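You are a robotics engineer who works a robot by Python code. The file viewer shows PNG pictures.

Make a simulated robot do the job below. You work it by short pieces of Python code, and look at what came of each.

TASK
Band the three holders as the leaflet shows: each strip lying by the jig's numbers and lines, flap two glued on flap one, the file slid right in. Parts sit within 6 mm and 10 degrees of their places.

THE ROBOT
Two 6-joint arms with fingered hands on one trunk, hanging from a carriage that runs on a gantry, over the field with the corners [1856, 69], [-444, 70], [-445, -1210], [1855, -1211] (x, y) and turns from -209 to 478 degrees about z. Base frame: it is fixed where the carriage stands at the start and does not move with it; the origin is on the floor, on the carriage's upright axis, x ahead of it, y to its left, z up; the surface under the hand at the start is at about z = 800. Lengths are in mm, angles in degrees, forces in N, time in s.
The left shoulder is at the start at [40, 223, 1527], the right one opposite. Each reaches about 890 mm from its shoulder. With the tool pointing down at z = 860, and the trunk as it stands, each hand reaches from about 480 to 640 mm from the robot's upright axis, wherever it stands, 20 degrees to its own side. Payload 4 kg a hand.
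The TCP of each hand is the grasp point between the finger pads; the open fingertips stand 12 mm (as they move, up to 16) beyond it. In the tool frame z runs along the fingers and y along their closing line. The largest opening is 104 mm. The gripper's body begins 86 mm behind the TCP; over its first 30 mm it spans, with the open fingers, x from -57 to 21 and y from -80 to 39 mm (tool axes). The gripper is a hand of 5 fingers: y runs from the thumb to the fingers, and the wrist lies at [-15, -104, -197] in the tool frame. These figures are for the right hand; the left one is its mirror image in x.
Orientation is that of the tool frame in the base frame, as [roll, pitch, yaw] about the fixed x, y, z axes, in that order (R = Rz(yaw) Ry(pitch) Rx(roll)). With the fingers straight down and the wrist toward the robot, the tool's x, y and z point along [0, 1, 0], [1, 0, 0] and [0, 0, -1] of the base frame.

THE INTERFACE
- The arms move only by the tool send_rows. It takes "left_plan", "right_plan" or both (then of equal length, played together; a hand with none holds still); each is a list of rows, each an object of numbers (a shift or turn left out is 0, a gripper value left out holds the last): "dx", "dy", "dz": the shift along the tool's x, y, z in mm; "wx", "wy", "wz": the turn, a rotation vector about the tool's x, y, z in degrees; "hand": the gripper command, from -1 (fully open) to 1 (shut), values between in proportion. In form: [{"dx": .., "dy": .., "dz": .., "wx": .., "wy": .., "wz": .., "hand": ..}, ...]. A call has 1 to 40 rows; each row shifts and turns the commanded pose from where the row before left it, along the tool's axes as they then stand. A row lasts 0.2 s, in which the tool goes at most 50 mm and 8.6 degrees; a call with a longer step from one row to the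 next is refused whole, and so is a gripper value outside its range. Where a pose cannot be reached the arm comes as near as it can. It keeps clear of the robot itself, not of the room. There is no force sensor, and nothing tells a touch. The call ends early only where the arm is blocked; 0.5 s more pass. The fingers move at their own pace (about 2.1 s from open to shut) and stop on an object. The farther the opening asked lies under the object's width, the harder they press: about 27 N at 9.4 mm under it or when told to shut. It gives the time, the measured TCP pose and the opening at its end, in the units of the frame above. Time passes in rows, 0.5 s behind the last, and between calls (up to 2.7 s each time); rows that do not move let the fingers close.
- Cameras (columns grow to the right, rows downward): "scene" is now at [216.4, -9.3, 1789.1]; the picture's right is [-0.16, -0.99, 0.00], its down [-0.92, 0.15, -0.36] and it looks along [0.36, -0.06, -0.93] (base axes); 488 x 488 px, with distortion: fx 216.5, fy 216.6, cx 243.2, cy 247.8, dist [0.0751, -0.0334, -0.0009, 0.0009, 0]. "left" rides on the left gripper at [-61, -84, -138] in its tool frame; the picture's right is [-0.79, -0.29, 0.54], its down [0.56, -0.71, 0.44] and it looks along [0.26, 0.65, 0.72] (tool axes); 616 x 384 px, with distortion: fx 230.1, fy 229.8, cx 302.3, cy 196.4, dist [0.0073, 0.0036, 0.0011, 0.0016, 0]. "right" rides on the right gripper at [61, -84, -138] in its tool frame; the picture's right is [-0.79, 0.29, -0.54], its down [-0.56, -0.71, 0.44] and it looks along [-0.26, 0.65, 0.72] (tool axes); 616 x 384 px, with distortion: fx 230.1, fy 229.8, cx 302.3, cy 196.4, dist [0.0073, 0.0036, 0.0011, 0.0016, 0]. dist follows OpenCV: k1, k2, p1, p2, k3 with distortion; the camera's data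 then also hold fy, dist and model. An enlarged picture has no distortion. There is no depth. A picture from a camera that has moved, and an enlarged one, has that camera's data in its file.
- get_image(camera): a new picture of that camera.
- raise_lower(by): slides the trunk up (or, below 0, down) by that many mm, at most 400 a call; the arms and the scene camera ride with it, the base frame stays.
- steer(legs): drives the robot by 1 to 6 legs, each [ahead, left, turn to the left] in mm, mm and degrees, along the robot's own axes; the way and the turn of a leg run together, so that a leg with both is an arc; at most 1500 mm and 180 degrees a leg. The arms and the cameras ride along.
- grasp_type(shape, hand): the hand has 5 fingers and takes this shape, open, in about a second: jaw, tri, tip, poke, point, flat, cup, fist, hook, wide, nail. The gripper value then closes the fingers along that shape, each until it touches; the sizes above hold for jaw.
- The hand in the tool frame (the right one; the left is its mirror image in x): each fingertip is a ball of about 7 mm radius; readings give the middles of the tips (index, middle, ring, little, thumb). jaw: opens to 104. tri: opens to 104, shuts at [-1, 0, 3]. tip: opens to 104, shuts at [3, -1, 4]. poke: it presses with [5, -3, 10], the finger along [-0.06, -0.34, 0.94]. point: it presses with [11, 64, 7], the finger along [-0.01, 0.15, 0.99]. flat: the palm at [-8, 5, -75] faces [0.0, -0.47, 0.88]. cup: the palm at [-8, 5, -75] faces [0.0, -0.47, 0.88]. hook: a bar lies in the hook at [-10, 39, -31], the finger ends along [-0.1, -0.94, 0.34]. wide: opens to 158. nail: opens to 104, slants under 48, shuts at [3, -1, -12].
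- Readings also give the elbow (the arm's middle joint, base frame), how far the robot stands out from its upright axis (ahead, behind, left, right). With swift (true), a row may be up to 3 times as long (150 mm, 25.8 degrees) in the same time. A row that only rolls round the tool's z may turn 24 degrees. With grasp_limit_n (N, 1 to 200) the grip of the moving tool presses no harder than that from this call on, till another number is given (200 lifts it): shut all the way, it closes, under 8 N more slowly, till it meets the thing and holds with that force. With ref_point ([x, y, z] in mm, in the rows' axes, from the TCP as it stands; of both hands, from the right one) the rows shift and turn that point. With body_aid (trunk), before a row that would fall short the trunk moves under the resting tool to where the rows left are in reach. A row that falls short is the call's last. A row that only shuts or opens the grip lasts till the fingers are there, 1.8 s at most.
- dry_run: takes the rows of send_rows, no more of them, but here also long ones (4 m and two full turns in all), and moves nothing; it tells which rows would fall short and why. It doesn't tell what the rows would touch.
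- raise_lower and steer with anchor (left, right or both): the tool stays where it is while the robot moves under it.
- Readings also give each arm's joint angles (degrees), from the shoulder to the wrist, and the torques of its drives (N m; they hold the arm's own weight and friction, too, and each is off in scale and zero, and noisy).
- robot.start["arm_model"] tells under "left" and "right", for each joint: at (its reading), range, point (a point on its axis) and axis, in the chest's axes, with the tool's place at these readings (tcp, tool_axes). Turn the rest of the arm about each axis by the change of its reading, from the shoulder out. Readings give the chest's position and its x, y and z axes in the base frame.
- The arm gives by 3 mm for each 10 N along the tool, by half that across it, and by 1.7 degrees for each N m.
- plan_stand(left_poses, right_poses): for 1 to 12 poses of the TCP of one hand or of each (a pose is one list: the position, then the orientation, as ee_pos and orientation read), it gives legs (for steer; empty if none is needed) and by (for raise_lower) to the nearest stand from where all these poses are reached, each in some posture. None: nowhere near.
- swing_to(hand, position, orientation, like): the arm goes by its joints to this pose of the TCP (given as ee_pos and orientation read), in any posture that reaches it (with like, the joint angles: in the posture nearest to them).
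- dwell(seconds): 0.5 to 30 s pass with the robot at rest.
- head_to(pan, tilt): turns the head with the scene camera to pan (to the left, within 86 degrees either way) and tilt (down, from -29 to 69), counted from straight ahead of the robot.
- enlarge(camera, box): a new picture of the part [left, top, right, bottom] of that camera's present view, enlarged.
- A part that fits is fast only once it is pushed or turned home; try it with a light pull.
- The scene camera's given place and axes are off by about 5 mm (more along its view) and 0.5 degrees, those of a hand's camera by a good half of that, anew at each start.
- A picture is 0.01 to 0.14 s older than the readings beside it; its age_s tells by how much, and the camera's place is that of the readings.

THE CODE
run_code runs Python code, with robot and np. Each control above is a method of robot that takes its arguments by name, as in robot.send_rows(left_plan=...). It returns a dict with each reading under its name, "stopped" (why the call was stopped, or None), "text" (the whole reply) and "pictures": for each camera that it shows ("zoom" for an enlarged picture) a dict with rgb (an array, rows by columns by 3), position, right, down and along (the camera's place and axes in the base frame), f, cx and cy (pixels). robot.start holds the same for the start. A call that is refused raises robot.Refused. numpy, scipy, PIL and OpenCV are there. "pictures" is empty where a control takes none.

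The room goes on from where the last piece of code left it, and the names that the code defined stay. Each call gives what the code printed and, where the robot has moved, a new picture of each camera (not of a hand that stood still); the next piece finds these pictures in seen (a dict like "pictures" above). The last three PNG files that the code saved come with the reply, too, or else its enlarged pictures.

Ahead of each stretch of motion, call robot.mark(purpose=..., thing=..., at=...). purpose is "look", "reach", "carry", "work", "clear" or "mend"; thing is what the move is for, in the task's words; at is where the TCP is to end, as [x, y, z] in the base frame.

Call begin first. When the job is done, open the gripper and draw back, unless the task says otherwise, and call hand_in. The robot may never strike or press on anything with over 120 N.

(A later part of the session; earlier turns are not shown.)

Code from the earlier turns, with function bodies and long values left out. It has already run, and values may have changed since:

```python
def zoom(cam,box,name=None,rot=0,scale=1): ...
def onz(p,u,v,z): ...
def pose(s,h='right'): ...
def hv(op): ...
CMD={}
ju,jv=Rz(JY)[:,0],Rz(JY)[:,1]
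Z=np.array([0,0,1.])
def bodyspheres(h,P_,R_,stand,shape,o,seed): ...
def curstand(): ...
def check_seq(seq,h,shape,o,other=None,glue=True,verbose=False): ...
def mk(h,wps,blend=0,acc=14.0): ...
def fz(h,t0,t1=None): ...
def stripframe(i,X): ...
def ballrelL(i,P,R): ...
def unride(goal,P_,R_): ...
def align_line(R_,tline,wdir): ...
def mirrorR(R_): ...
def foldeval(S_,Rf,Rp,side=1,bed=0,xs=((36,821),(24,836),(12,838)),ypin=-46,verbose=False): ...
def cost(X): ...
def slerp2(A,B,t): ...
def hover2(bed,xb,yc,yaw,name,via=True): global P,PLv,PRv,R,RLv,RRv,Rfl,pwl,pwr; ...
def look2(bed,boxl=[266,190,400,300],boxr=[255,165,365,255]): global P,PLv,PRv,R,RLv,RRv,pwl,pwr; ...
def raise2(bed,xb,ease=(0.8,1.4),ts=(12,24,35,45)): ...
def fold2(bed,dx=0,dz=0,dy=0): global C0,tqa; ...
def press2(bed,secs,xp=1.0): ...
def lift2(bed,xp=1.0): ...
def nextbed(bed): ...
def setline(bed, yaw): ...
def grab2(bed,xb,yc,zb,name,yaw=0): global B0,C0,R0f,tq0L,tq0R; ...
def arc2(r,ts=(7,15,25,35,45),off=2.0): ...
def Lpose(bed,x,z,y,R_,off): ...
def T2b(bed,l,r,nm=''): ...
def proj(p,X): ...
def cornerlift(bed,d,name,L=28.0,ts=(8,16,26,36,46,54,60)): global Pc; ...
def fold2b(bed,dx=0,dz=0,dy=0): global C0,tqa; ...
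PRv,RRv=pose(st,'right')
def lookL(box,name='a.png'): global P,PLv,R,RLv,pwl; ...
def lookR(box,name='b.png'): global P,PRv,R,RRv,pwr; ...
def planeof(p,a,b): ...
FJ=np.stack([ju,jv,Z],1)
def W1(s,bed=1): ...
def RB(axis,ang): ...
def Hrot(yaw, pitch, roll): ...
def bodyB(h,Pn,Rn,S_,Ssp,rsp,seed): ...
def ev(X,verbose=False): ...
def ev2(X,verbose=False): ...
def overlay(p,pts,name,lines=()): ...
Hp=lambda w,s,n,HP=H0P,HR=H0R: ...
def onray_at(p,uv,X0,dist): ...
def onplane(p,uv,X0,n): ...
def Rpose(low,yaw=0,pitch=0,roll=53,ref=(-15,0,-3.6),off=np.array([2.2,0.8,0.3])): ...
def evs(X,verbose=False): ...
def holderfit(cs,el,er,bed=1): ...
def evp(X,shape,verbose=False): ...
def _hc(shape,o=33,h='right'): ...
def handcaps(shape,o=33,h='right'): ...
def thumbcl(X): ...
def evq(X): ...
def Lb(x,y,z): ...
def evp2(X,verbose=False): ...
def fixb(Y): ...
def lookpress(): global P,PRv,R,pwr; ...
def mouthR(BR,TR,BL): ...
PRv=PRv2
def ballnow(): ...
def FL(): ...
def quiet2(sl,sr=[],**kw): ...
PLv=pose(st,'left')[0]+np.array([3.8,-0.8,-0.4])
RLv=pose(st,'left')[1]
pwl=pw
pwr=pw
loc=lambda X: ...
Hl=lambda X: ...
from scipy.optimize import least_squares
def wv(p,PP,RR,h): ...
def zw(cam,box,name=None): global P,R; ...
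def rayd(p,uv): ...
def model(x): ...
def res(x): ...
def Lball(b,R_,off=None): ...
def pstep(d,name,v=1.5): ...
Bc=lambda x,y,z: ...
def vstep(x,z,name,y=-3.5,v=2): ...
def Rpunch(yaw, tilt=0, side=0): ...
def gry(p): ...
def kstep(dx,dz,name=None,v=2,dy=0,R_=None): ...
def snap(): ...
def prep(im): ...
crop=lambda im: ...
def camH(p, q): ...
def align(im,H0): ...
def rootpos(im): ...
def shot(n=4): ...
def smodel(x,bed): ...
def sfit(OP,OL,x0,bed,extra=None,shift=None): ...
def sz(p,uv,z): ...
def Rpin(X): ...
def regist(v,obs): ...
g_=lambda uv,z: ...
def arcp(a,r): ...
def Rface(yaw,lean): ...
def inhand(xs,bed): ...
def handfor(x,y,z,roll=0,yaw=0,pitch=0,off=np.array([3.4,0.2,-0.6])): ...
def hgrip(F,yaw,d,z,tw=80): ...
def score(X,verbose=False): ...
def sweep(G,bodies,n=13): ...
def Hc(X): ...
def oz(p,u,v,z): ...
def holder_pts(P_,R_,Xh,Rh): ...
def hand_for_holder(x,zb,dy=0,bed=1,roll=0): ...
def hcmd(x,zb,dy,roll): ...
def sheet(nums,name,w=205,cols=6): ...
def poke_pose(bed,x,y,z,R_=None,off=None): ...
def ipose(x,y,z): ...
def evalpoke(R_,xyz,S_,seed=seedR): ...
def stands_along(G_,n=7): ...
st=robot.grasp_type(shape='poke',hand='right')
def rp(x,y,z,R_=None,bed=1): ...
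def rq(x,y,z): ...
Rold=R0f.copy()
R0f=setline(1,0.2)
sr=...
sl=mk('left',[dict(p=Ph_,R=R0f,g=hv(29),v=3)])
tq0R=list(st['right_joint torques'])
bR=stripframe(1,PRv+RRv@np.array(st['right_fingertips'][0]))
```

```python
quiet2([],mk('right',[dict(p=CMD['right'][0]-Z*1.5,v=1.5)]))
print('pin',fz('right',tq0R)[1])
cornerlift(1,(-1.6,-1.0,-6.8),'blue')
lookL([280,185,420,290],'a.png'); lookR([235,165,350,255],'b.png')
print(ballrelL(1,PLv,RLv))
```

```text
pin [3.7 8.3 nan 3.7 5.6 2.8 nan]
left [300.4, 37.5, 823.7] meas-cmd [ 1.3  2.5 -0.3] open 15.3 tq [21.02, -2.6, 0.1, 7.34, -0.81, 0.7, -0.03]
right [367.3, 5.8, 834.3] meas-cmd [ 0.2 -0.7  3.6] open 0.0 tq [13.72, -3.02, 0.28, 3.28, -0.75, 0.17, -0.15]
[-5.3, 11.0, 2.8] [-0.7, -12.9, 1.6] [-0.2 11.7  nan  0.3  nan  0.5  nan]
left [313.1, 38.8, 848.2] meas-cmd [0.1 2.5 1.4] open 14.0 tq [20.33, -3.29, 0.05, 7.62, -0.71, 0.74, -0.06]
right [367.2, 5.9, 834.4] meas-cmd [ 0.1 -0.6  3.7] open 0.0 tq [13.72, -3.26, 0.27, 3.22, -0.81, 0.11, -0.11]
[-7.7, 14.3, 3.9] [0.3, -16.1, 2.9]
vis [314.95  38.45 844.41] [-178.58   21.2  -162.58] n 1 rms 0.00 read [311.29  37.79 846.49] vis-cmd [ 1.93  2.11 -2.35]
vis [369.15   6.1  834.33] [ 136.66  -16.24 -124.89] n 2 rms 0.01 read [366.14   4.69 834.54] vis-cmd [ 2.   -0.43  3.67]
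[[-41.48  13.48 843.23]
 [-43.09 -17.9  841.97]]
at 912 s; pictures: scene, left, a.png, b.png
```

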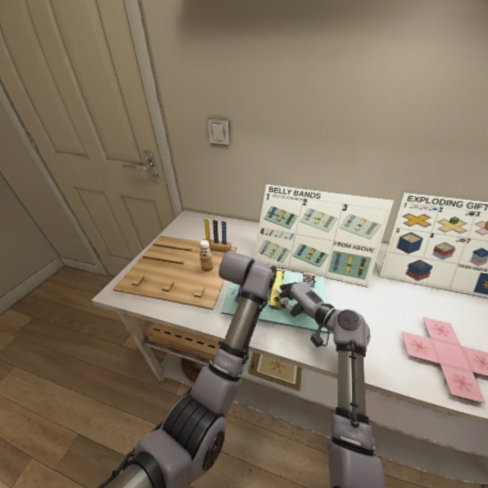

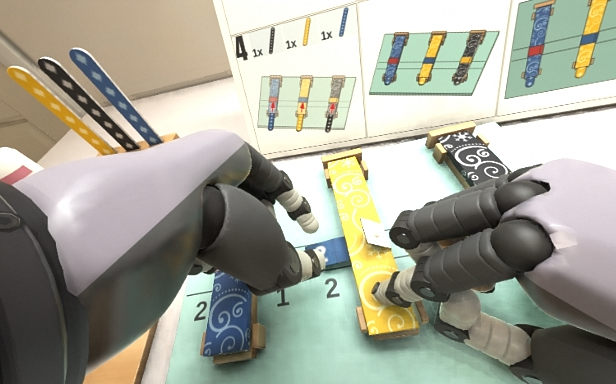

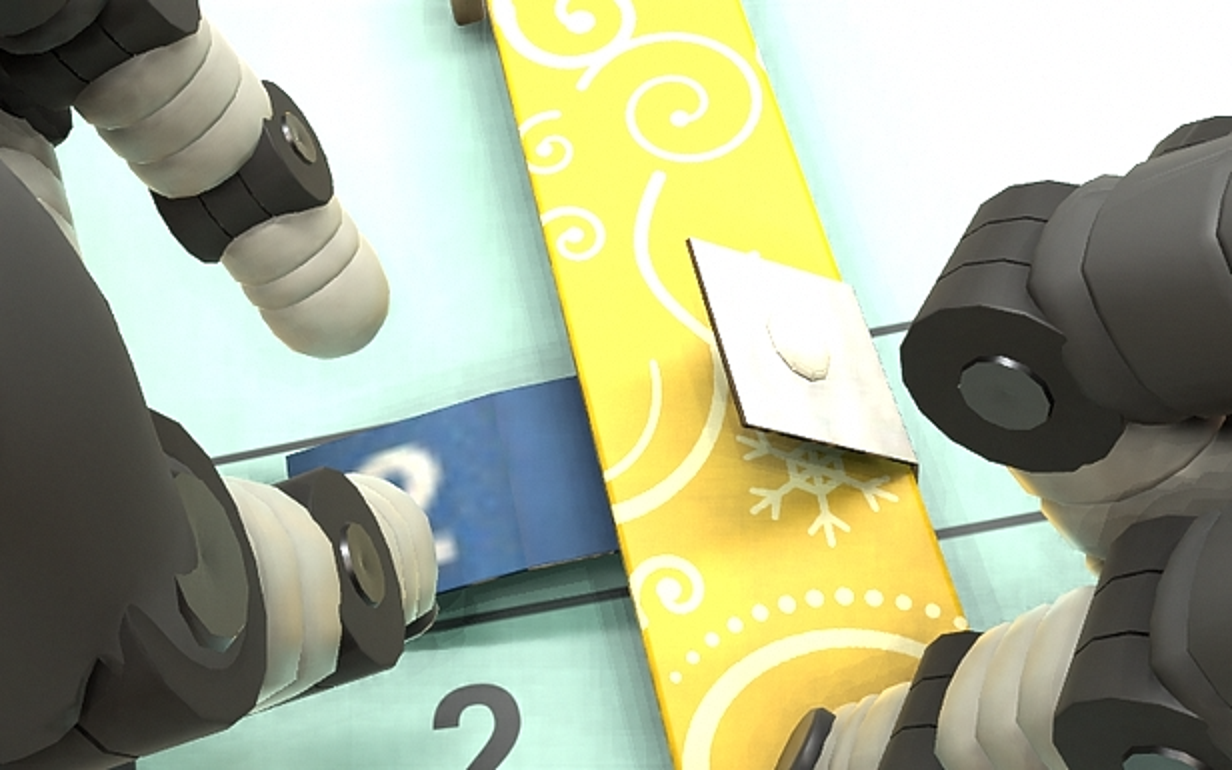

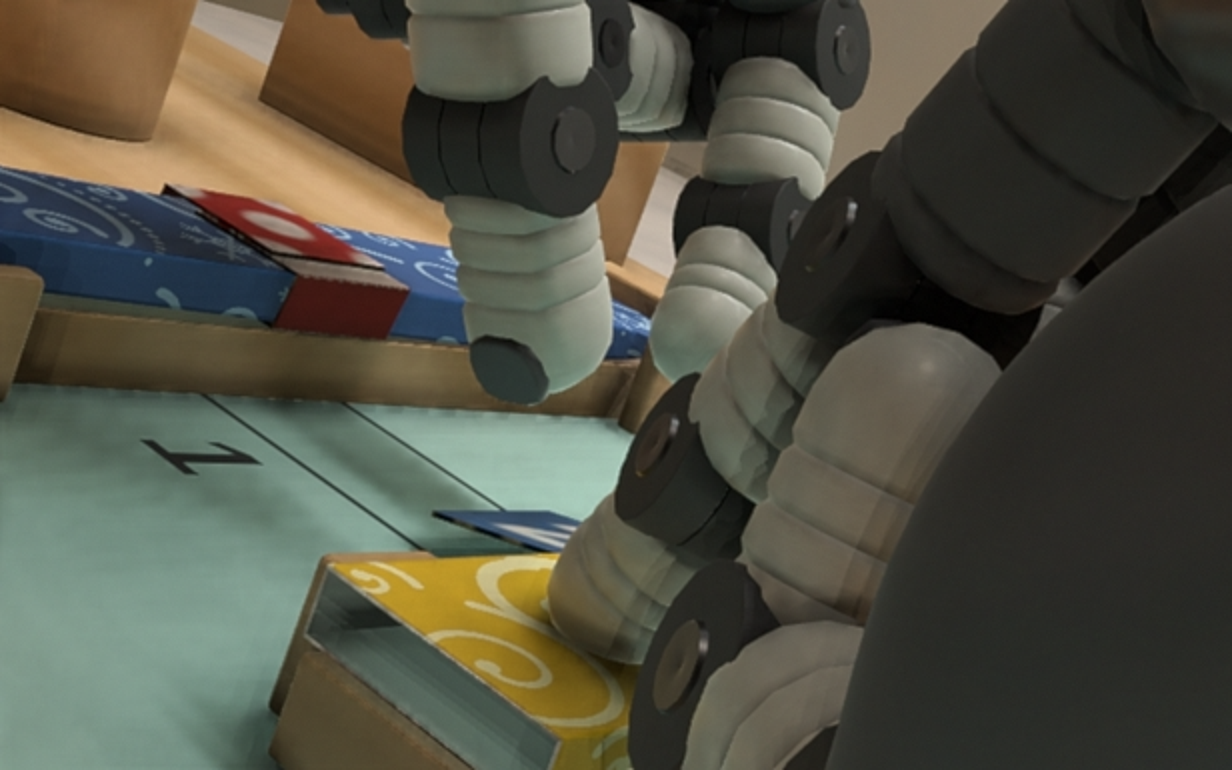

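```python
print(st['left_ee_pos'],CMD['left'][0])
Er=T2b(1,(287,457),(550,512),'Er')
OP=[(pwr,(433,514),'Ef'),(pwr,(550,512),'Er'),(pwl,(287,457),'Er'),(pwl,(745,425),'Tf'),(pwl,(689,239),'Tr'),(pwl,(918,466),'Bf'),(pwl,(850,287),'Br'),(pwl,(528,570),'B1f'),(pwl,(490,394),'B1r')]
xs,ps=sfit(OP,[],[-1.3,-2.2,822.5,0,0,0,93,45,1,-12],1,extra=lambda p:[(stripframe(1,p[k])[2]-822.4)*2 for k in ('Af','Ar','A1f','A1r')],shift=pwl)
```

```text
[313.1, 38.8, 848.2] [313.02  36.34 846.77]
Er [-52.8   8.7 816.6] [0.9, 0.9]
[ -2.6  -0.9 822.4  -0.    0.1   0.   86.9  49.    2.1 -15.9   1.6   0.5   2.6] rms 0.05
{'Af': [12.9, -11.4, 822.4], 'Ar': [12.9, 9.6, 822.4], 'Bf': [13.4, -11.4, 831.2], 'Br': [13.4, 9.6, 831.2], 'Tf': [-3.8, -11.4, 847.9], 'Tr': [-3.8, 9.6, 847.9], 'A1f': [-18.1, -11.4, 822.4], 'A1r': [-18.1, 9.6, 822.4], 'B1f': [-26.9, -11.4, 822.7], 'B1r': [-26.9, 9.6, 822.7], 'Ef': [-52.4, -11.4, 816.5], 'Er': [-52.4, 9.6, 816.5]}
at 912 s; pictures: none, as the robot has not moved
```

```python
Rnew=R0f.copy(); R0f=slerp2(Rnew,Rold,0.65)
offL=np.array([3.6,1.3,0.5])
robot.mark(purpose='mend',thing='flap two of the blue strip',at=[float(v) for v in Lpose(1,-30,819,-2.5,R0f,offL).round()])
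Ph_=Lpose(1,-30,826,-2.6,R0f,offL)
sl=[(p,R_,hv(29)) for p,R_,g in mk('left',[dict(p=Ph_+Z*13,R=R0f,v=3,b=4),dict(p=Ph_,v=4)],blend=4)]
Ar=bodyspheres('right',*pose(st,'right'),curstand(),'poke',0,st['right_joint angles'])
check_seq(sl,'left','tip',29,other=Ar[:2])
quiet2(sl,[])
tq0L=list(st['left_joint torques'])
lookL([266,190,400,300],'a.png'); lookR([235,185,330,260],'b.png')
print(ballrelL(1,PLv,RLv))
```

```text
min qual 10 obst -0 other 19
no vis
vis [369.78   5.39 833.85] [ 136.79  -16.29 -124.95] n 2 rms 0.01 read [367.27   5.06 834.02] vis-cmd [ 2.64 -1.14  3.19]
[[-31.21  17.11 825.39]
 [-29.15 -24.83 825.89]]
at 914 s; pictures: scene, left, a.png, b.png
```

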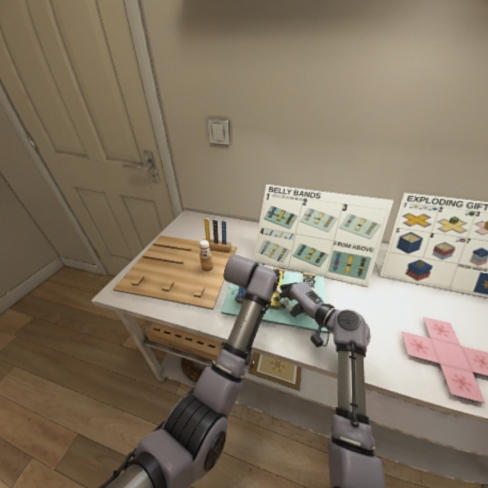

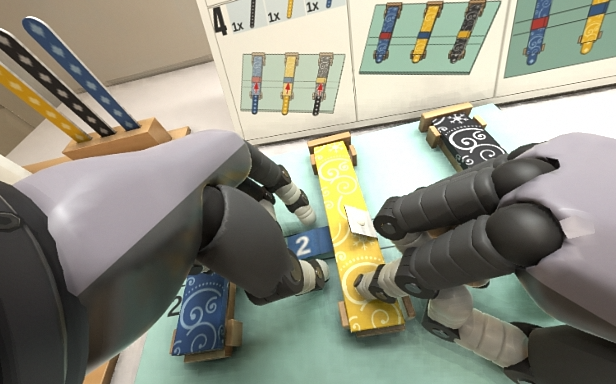

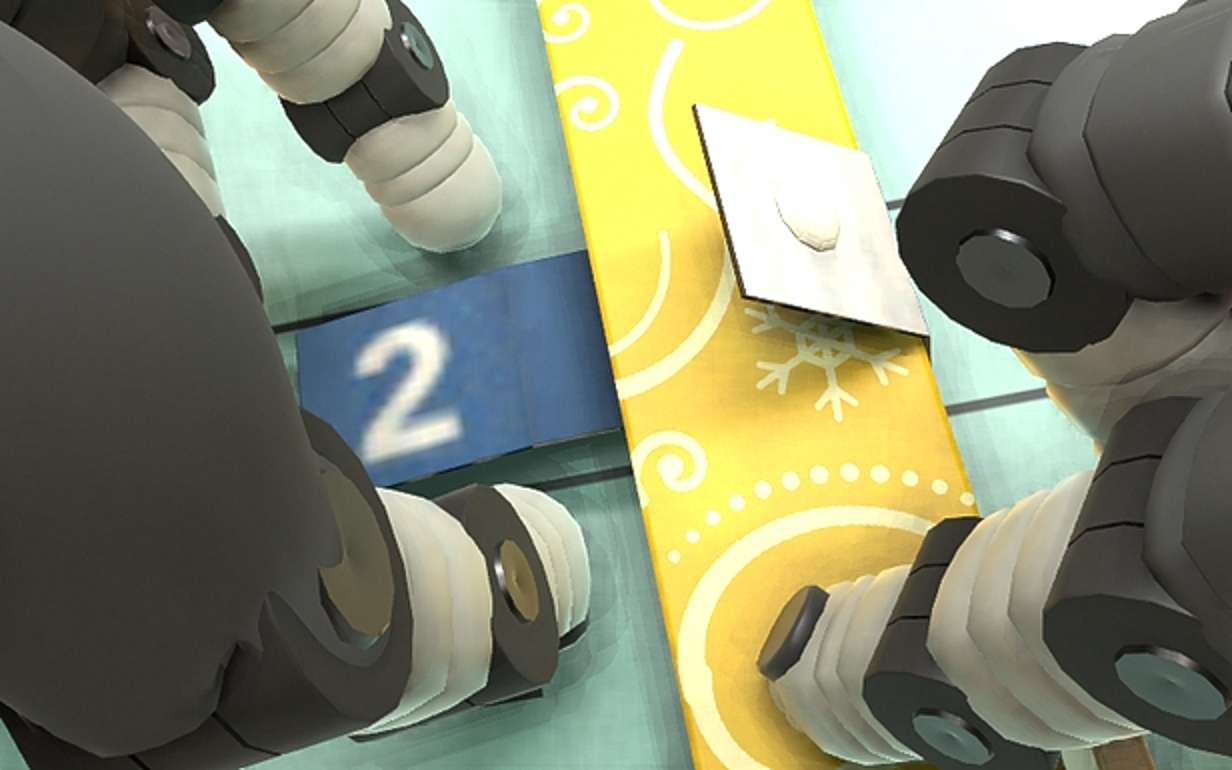

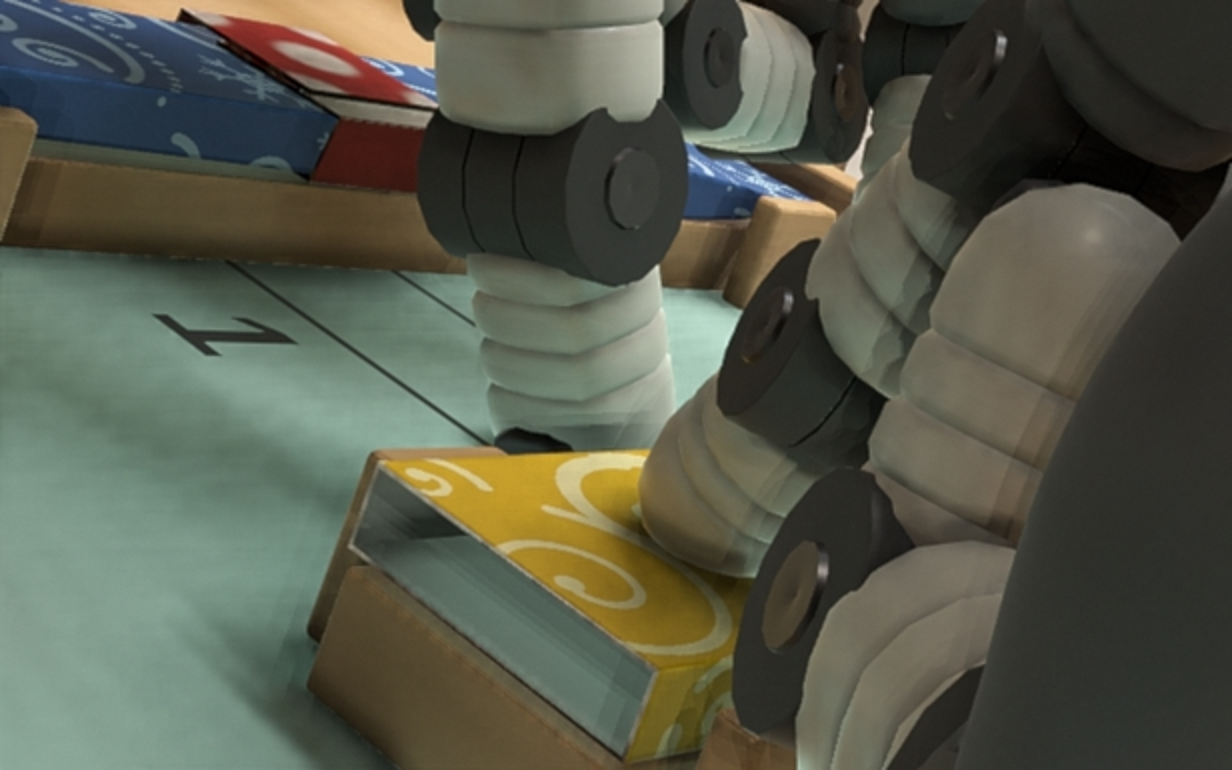

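```python
def shiftfit(view,obs,pm_):
    def rs(s):
        r=[]
        for uv,k in obs:
            o,d=rayd(view,uv); e=pm_[k]-(o+s); r+=list(e-d*(e@d))
        return np.array(r)
    s=least_squares(rs,[0,0,0]); return s.x,np.sqrt(np.mean(s.fun**2))
pm1=smodel([-1.6,-2.25,822.4,0.1,0,0,92,45,2,-16],1)
obs=[((533,446),'B1f'),((498,267),'B1r'),((743,297),'Tf'),((696,104),'Tr'),((930,337),'Bf'),((868,153),'Br'),((297,335),'Er')]
s,e=shiftfit(pwl,obs,pm1); print(FJ.T@s,e); print(ballrelL(1,PLv+s,RLv))
OP=[(pwl,uv,k) for uv,k in obs]
xs,ps=sfit(OP,[],[-1.6,-2.2,822.5,0,0,0,92,45,2,-16],1,extra=lambda p:[(stripframe(1,p[k])[2]-822.4)*2 for k in ('Af','Ar','A1f','A1r')]+list(stripframe(1,(p['Af']+p['A1r'])/2)[:2]-np.array([-1.6,-2.25])),shift=pwl)
print(ballrelL(1,PLv+xs[10:13],RLv))
```

```text
[ 0.13  1.54 -2.67] 0.2585816731427564
[[-31.08  18.65 822.72]
 [-29.02 -23.29 823.22]]
[ -1.6  -2.3 822.4  -0.2   0.1  -0.   84.8  51.7   2.9 -17.9   0.8   0.3  -0. ] rms 0.06
{'Af': [13.9, -12.8, 822.4], 'Ar': [13.9, 8.2, 822.4], 'Bf': [14.7, -12.8, 831.2], 'Br': [14.7, 8.2, 831.2], 'Tf': [-2.7, -12.8, 847.7], 'Tr': [-2.7, 8.2, 847.7], 'A1f': [-17.1, -12.7, 822.4], 'A1r': [-17.1, 8.3, 822.4], 'B1f': [-25.9, -12.7, 822.8], 'B1r': [-25.9, 8.3, 822.9], 'Ef': [-51.3, -12.6, 816.0], 'Er': [-51.3, 8.4, 816.0]}
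[[-30.41  17.38 825.35]
 [-28.36 -24.56 825.85]]
at 914 s; pictures: none, as the robot has not moved
```

```python
c=CMD['left'][0]
quiet2(mk('left',[dict(p=c-Z*7.6+jv*0.2,v=2.5)]),[])
print(st['left_ee_pos'],CMD['left'][0],fz('left',tq0L)[1],st['left_fingertips'][0],st['left_fingertips'][4])
lookL([266,190,400,300],'a.png'); print(ballrelL(1,PLv,RLv))
```

```text
[322.2, 39.8, 822.5] [323.62  38.51 819.52] [3.7 9.8 nan 6.5 nan 2.  nan] [-6.3, 19.8, 4.1] [0.6, -22.9, 2.9]
no vis
[[-32.67  18.83 819.48]
 [-31.06 -24.4  820.63]]
at 915 s; pictures: scene, left, a.png
```

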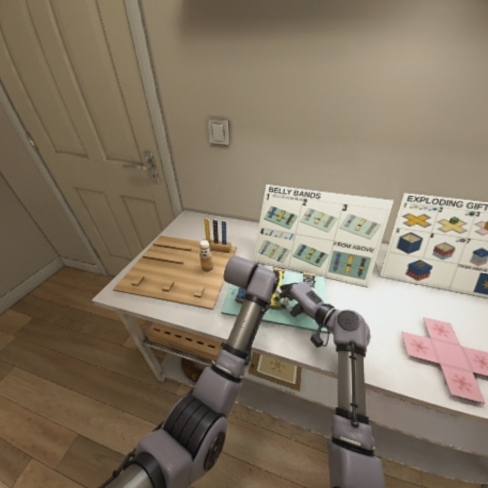

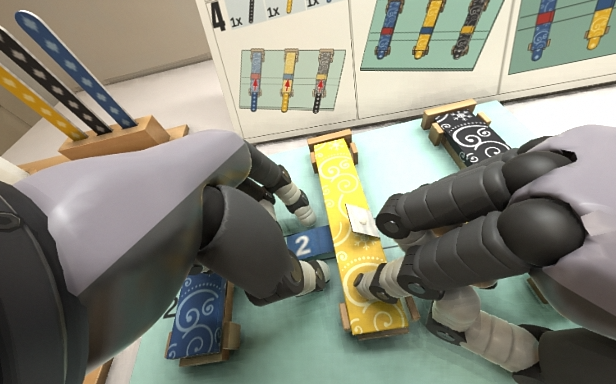

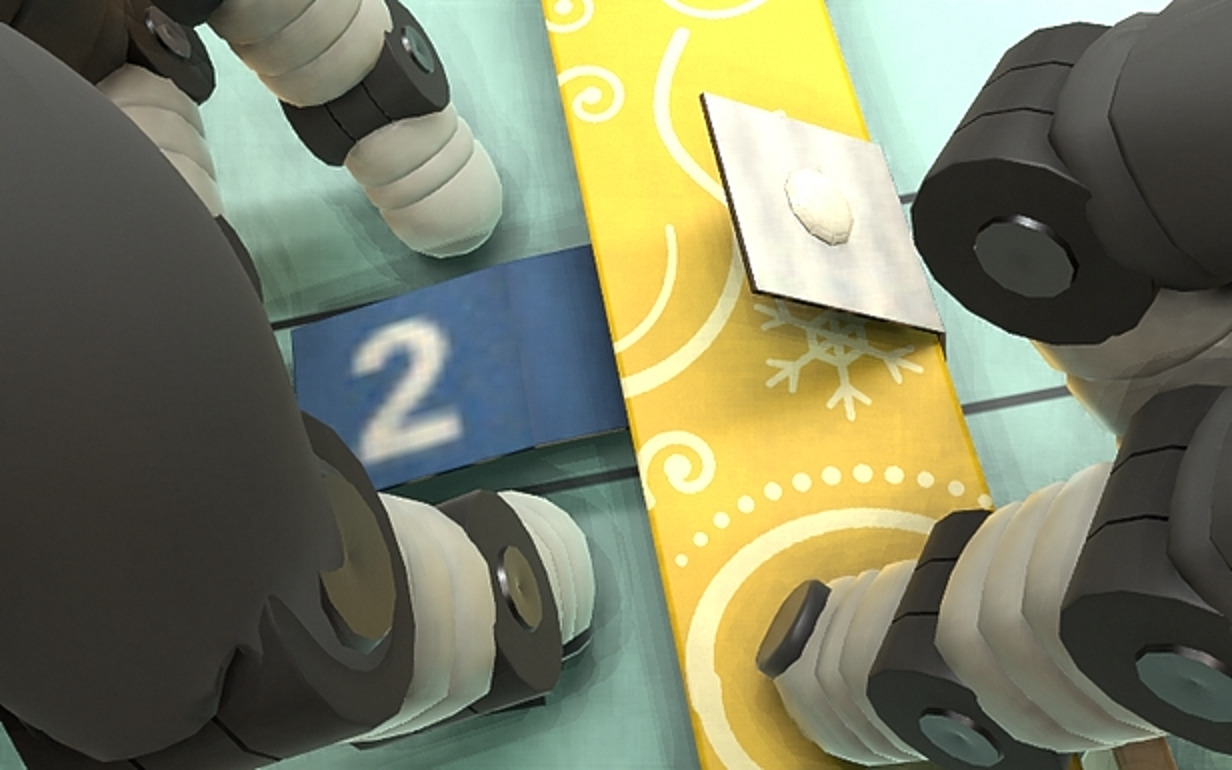

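```python
c=CMD['left'][0]+Z*1.7+ju*0.3
robot.mark(purpose='work',thing='flap two of the blue strip',at=[float(v) for v in (c+Z*10).round()])
quiet2([(c,R0f,hv(28))]+[(c,R0f,hv(13))]*5,[],grasp_limit_n=4)
print(st['left_ee_pos'],CMD['left'][0],fz('left',tq0L)[1],st['left_fingertips'][0],st['left_fingertips'][4],st['left_opening'])
lookL([266,190,400,300],'a.png'); print(ballrelL(1,PLv,RLv)); zoom('right',[235,185,330,260],'b.png')
```

```text
[322.7, 40.0, 822.7] [323.92  38.54 821.22] [2.  4.  nan 2.8 nan 0.4 nan] [-7.5, 13.9, 3.4] [-1.4, -17.0, 3.3] 19.8
no vis
[[-30.17  13.43 821.05]
 [-29.72 -18.06 820.88]]
at 917 s; pictures: scene, left, a.png, b.png
```

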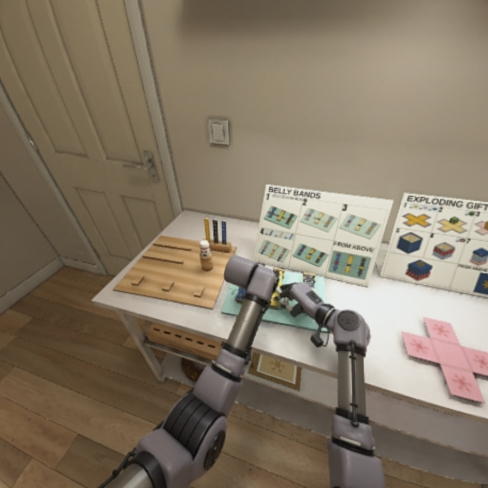

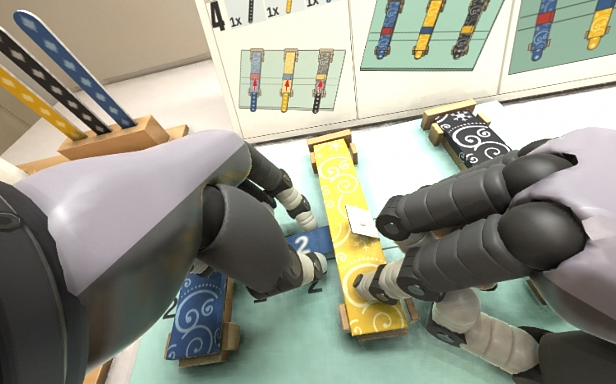

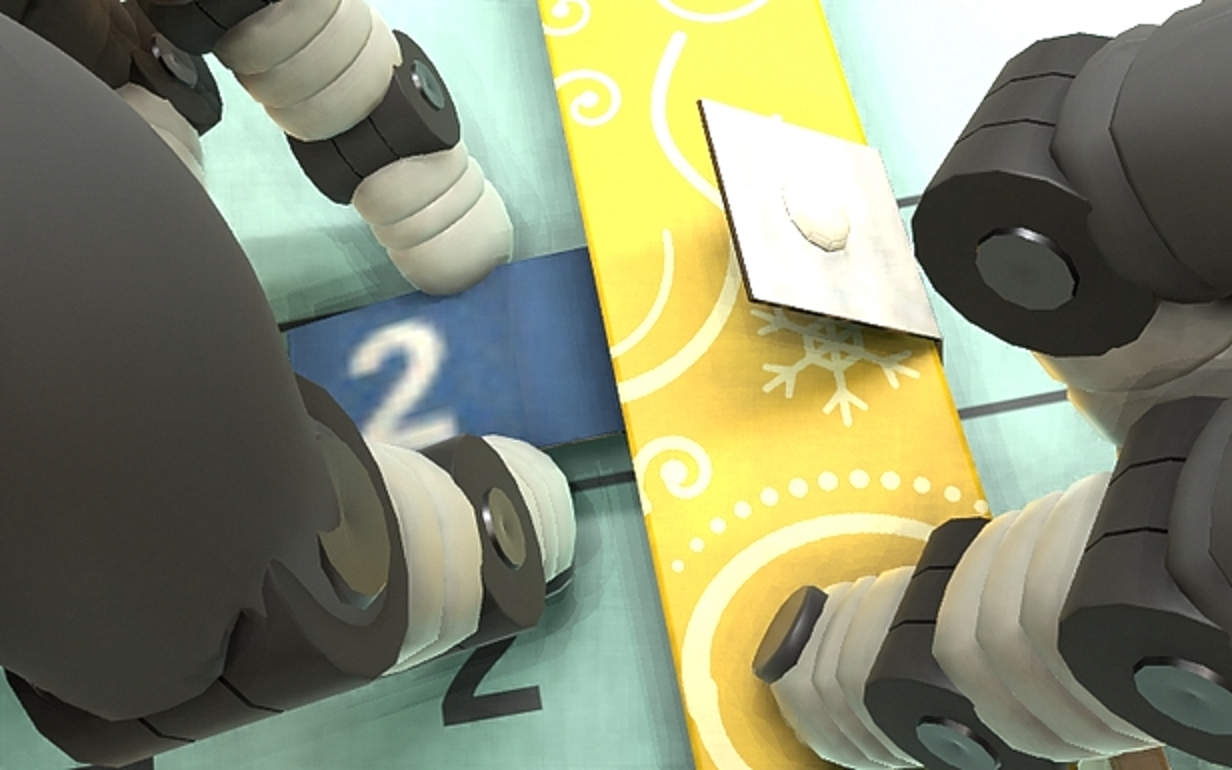

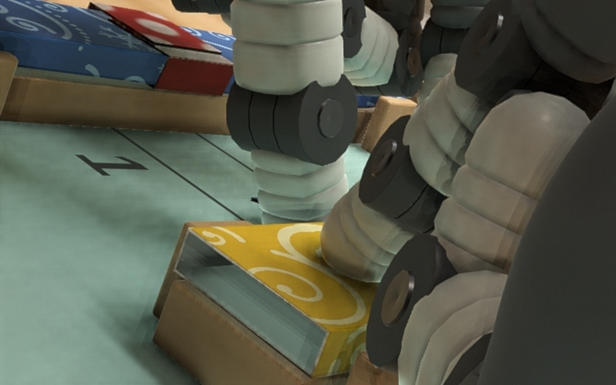

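```python
c=CMD['left'][0]
quiet2([(c+Z*dz+ju*dx,R0f,hv(13)) for dx,dz in [(0,1.5),(0.2,3.2),(0.7,5),(1.4,6.6),(2.2,8)]],[],grasp_limit_n=3)
print(st['left_ee_pos'],CMD['left'][0],st['left_fingertips'][0],st['left_fingertips'][4],st['left_opening'])
lookL([266,190,400,300],'a.png'); print(ballrelL(1,PLv,RLv)); zoom('right',[235,185,330,260],'b.png')
```

```text
[325.7, 40.8, 828.5] [326.11  38.75 829.22] [-7.3, 14.9, 3.9] [-0.2, -17.2, 2.9] 17.6
no vis
[[-27.32  14.89 826.27]
 [-27.85 -17.99 826.6 ]]
at 918 s; pictures: scene, left, a.png, b.png
```

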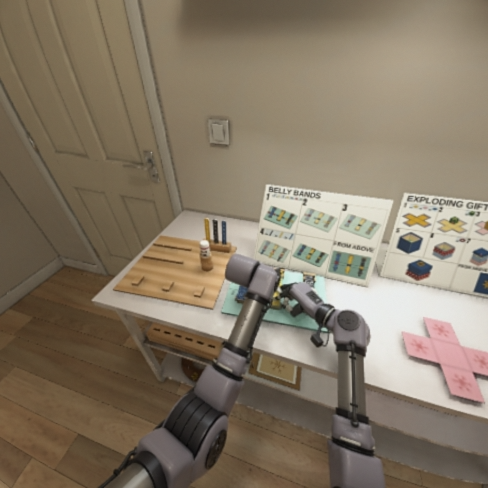

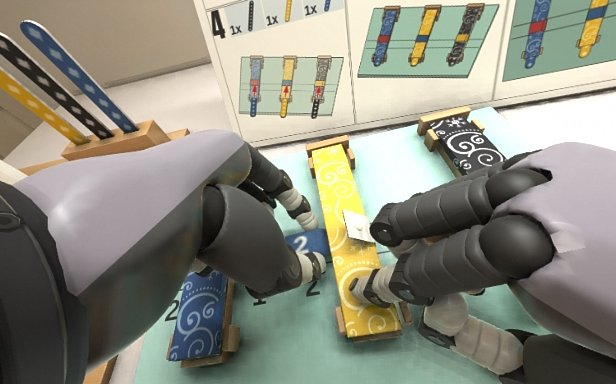

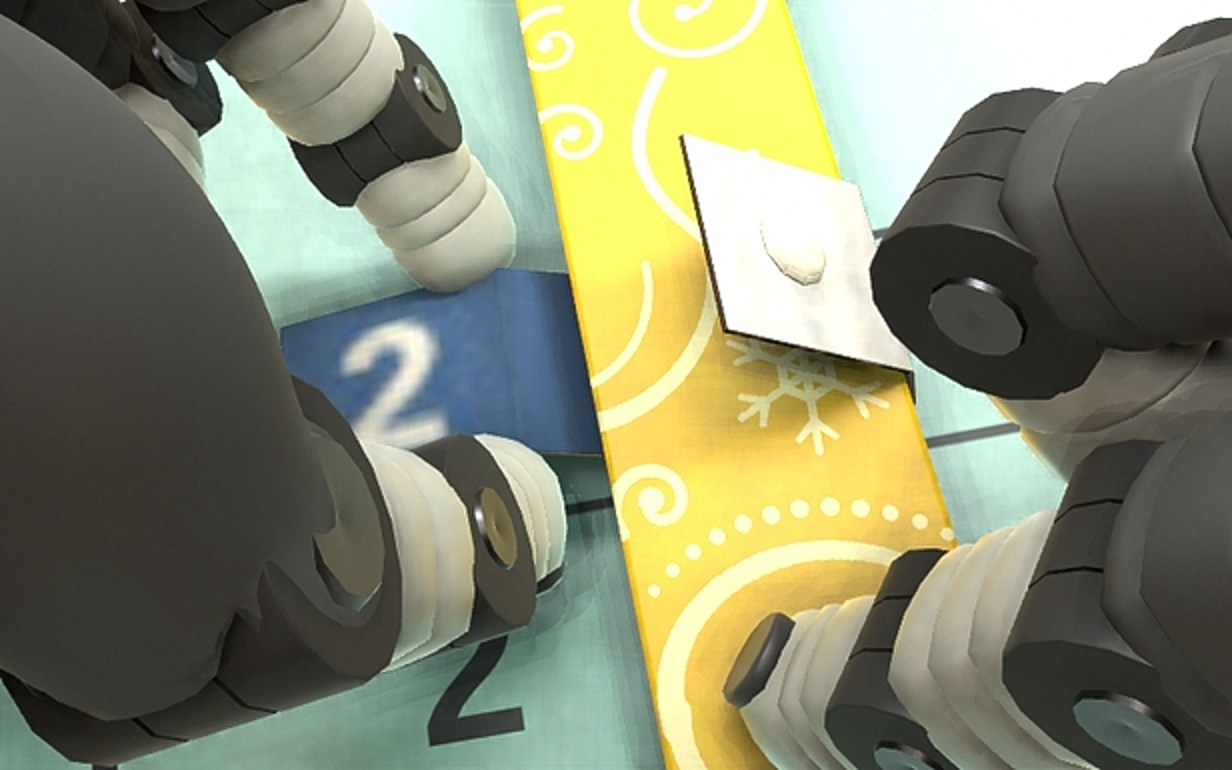

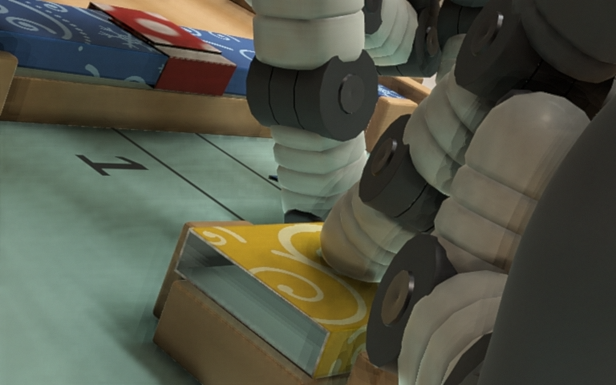

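```python
c=CMD['left'][0]
quiet2([(c,R0f,hv(28))]*2,[],grasp_limit_n=3)
print(st['left_ee_pos'],st['left_opening'])
lookL([266,190,400,300],'a.png'); print(ballrelL(1,PLv,RLv)); lookR([235,185,330,260],'b.png')
```

```text
[325.7, 41.1, 828.5] 26.7
no vis
[[-28.92  20.85 825.51]
 [-27.33 -22.92 826.39]]
vis [369.3    6.03 833.7 ] [ 136.76  -16.27 -124.97] n 2 rms 0.00 read [366.83   5.46 833.93] vis-cmd [ 2.16 -0.5   3.04]
at 920 s; pictures: scene, left, a.png, b.png
```

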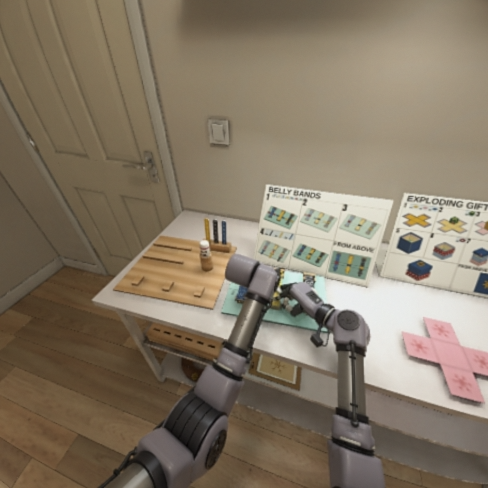

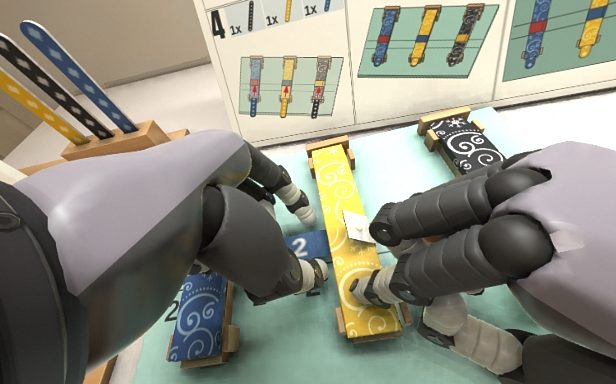

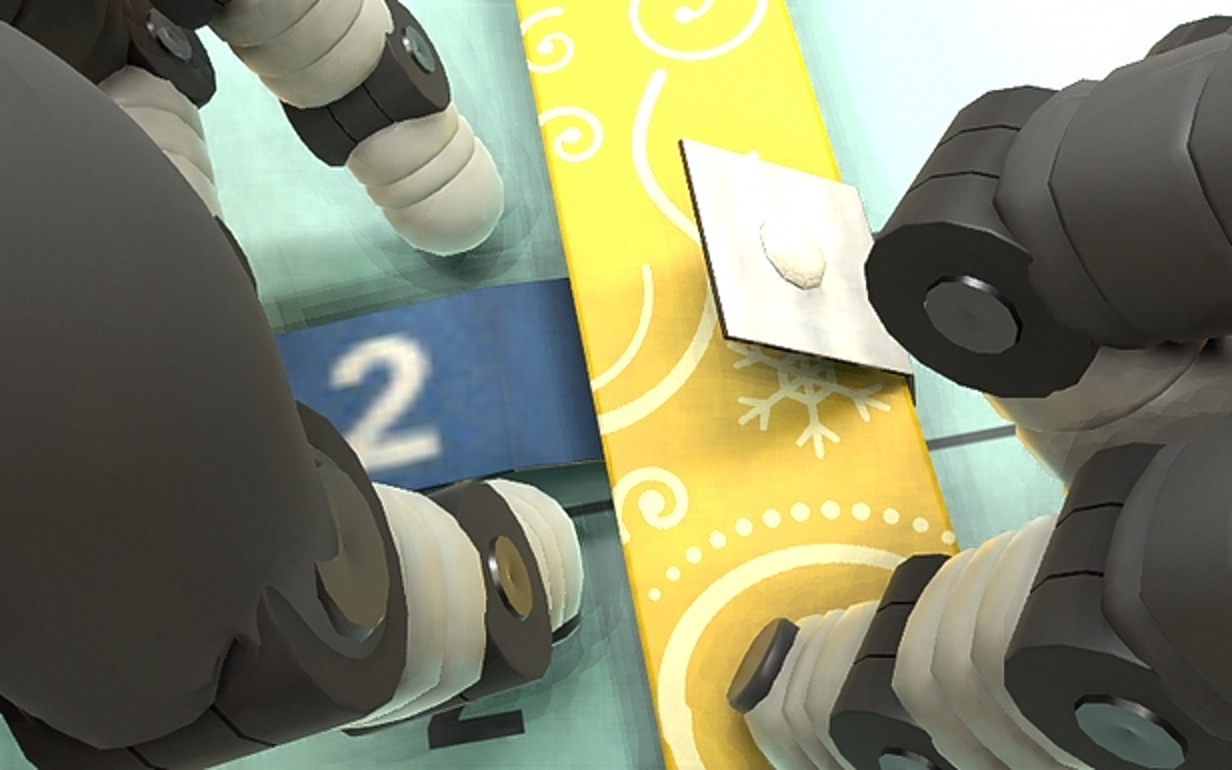

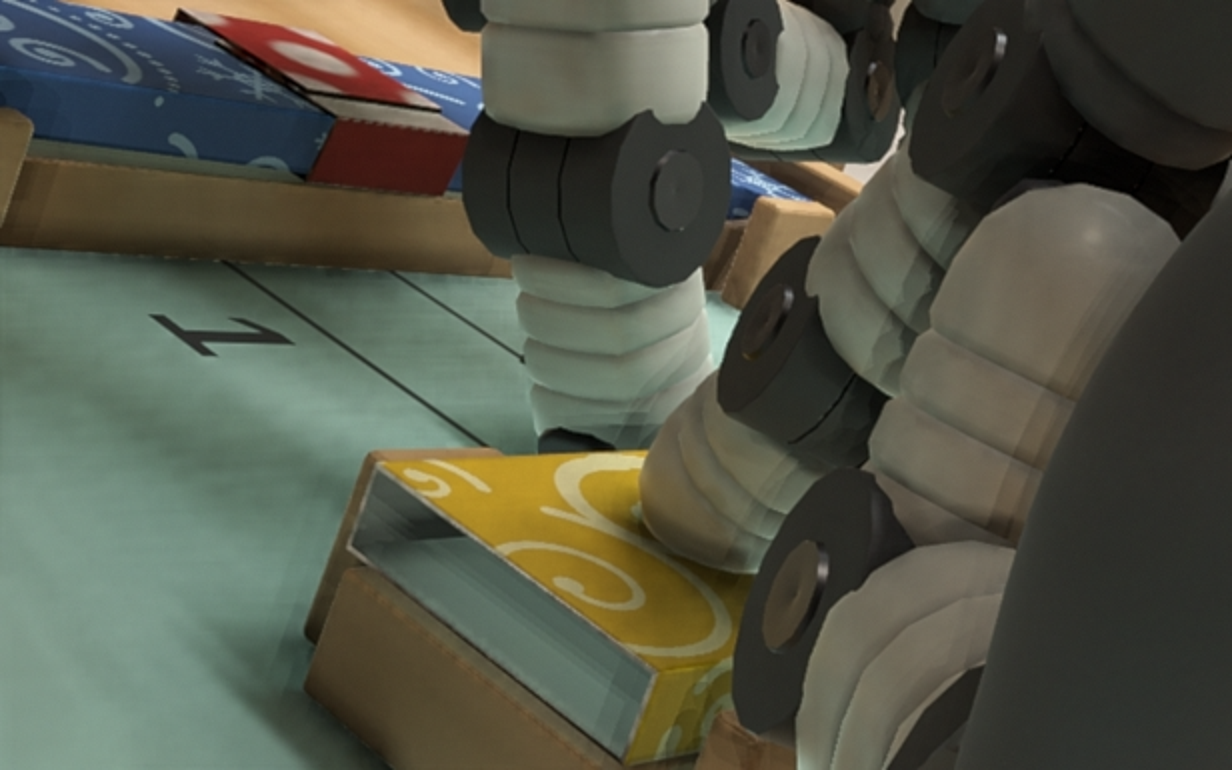

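```python
obs=[((513,471),'B1f'),((478,288),'B1r'),((725,337),'Tf'),((682,140),'Tr'),((912,375),'Bf'),((857,187),'Br')]
OP=[(pwl,uv,k) for uv,k in obs]
OL=[(pwl,(285,332),'B1r','Er'),(pwl,(400,304),'B1r','Er'),(pwl,(410,490),'B1f','Ef'),(pwl,(568,278),'A1r','B1r'),(pwl,(603,461),'A1f','B1f')]
xs,ps=sfit(OP,OL,[-1.6,-2.2,822.5,0,0,0,90,47,15,-20],1,extra=lambda p:[(stripframe(1,p[k])[2]-822.4)*2 for k in ('Af','Ar','A1f','A1r')]+list(stripframe(1,(p['Af']+p['A1r'])/2)[:2]-np.array([-1.6,-2.25])),shift=pwl)
print(ballrelL(1,PLv+xs[10:13],RLv))
```

```text
[ -1.6  -2.2 822.4  -1.    0.2  -0.   81.6  55.3  11.8 -16.8   1.1  -0.4  -0.2] rms 0.10
{'Af': [13.7, -13.0, 822.4], 'Ar': [14.1, 8.0, 822.4], 'Bf': [15.0, -13.1, 831.1], 'Br': [15.4, 7.9, 831.1], 'Tf': [-2.5, -12.8, 847.5], 'Tr': [-2.2, 8.2, 847.5], 'A1f': [-17.3, -12.5, 822.4], 'A1r': [-16.9, 8.5, 822.4], 'B1f': [-25.9, -12.3, 824.2], 'B1r': [-25.5, 8.7, 824.3], 'Ef': [-52.1, -11.9, 821.9], 'Er': [-51.7, 9.1, 822.0]}
[[-27.88  20.32 825.31]
 [-26.29 -23.45 826.19]]
at 920 s; pictures: none, as the robot has not moved
```

```python
c=CMD['left'][0]-Z*8.2-ju*2.7-jv*0.5
quiet2([(p,R_,hv(27)) for p,R_,g in mk('left',[dict(p=c,v=3)])]+[(c,R0f,hv(20))]+[(c-ju*dx,R0f,hv(11)) for dx in (0,0.7,1.7,3,4.2,5.2)],[],grasp_limit_n=2.5)
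print(st['left_ee_pos'],CMD['left'][0],fz('left',tq0L)[1],st['left_fingertips'][0],st['left_fingertips'][4],st['left_opening'])
lookL([266,190,400,300],'a.png'); print(ballrelL(1,PLv,RLv)); zoom('right',[235,185,330,260],'b.png')
```

```text
[316.8, 40.0, 823.6] [318.29  37.5  821.02] [-0.2  3.7  nan  1.8  nan -0.7  nan] [-7.3, 13.9, 3.1] [-1.4, -17.3, 1.8] 22.7
vis [320.24  39.94 820.42] [-176.13   20.87 -161.87] n 1 rms 0.00 read [318.06  39.24 821.92] vis-cmd [ 1.94  2.43 -0.6 ]
[[-36.6   13.91 819.25]
 [-36.34 -17.85 820.33]]
at 923 s; pictures: scene, left, a.png, b.png
```

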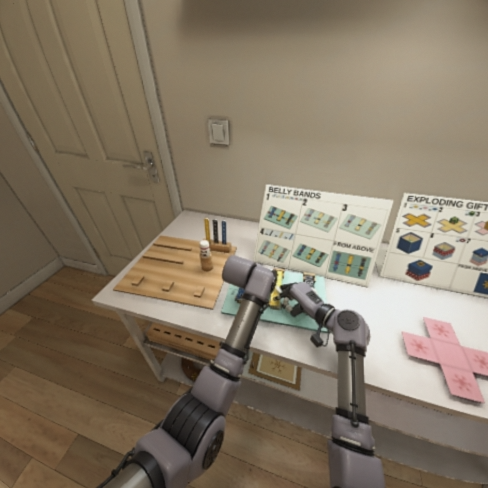

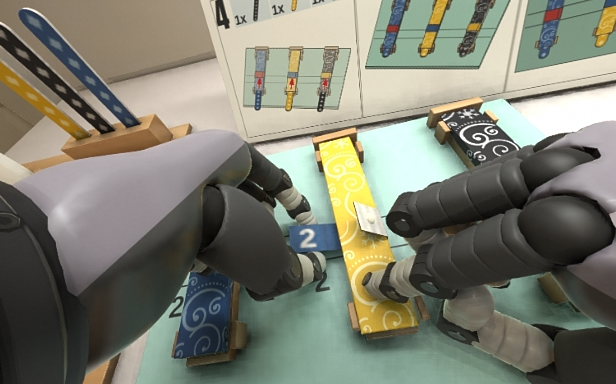

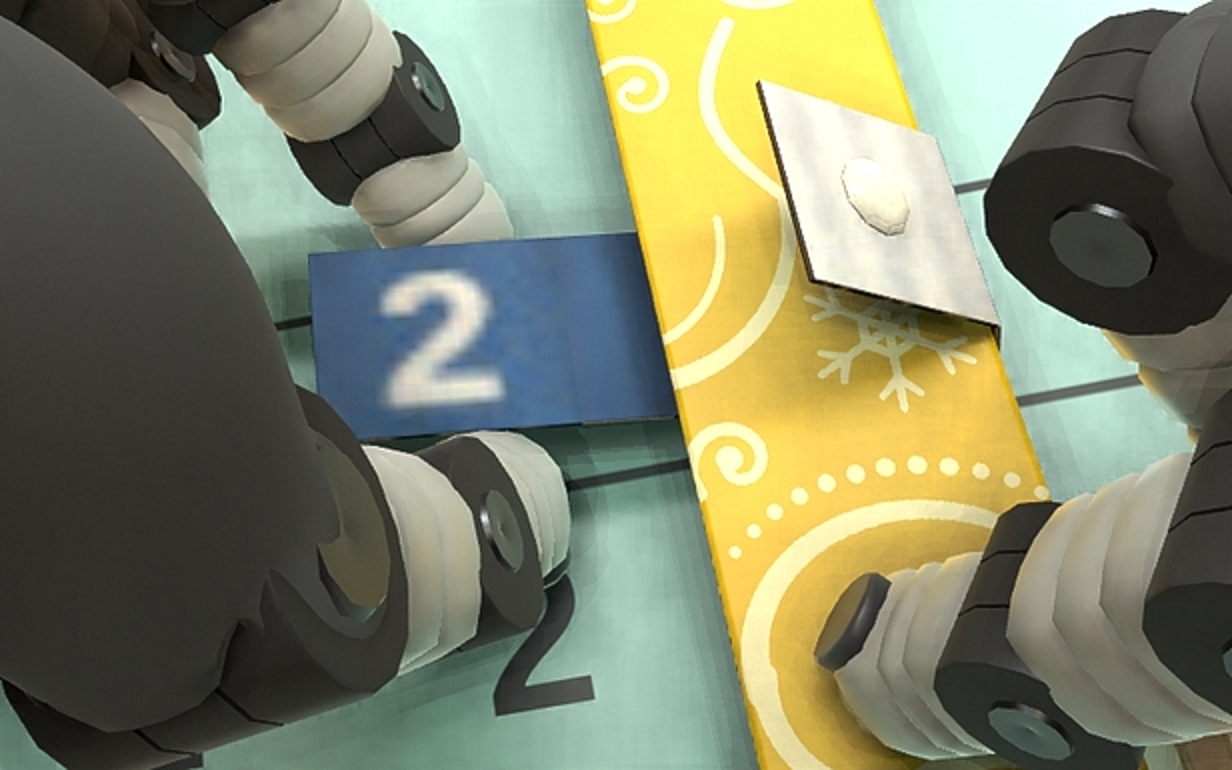

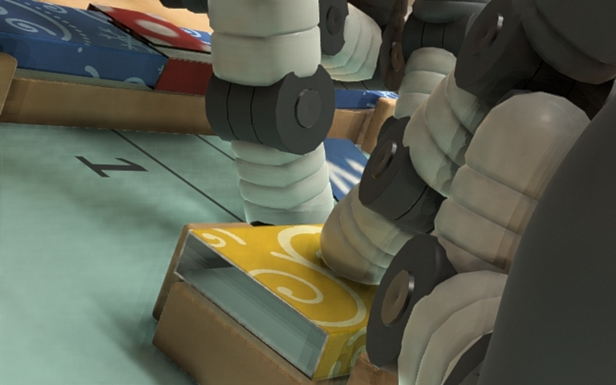

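```python
c=CMD['left'][0]
pts=[(-1.5,1.5,11),(-4.5,2.6,10),(-7.5,4.5,9),(-9.7,7.5,8),(-10.3,11,7),(-9.7,14.5,6),(-8,17.5,5),(-6,20,4)]
quiet2([(c+ju*dx+Z*dz,R0f,hv(o_)) for dx,dz,o_ in pts],[],grasp_limit_n=2.5)
print(st['left_ee_pos'],CMD['left'][0],st['left_fingertips'][0],st['left_fingertips'][4],st['left_opening'])
lookL([280,185,420,290],'a.png'); print(ballrelL(1,PLv,RLv)); lookR([235,165,350,255],'b.png')
```

```text
[313.4, 38.7, 842.7] [312.32  36.94 841.02] [-6.3, 7.9, 2.5] [0.6, -10.7, 1.8] 8.5
vis [316.09  39.14 841.74] [-176.26   20.77 -161.84] n 3 rms 0.02 read [311.65  40.24 841.9 ] vis-cmd [3.77 2.21 0.72]
[[-40.77   7.43 841.16]
 [-43.65 -12.2  840.5 ]]
vis [369.45   5.98 833.52] [ 136.78  -16.27 -124.98] n 2 rms 0.00 read [367.05   5.34 833.68] vis-cmd [ 2.3  -0.55  2.86]
at 925 s; pictures: scene, left, a.png, b.png
```

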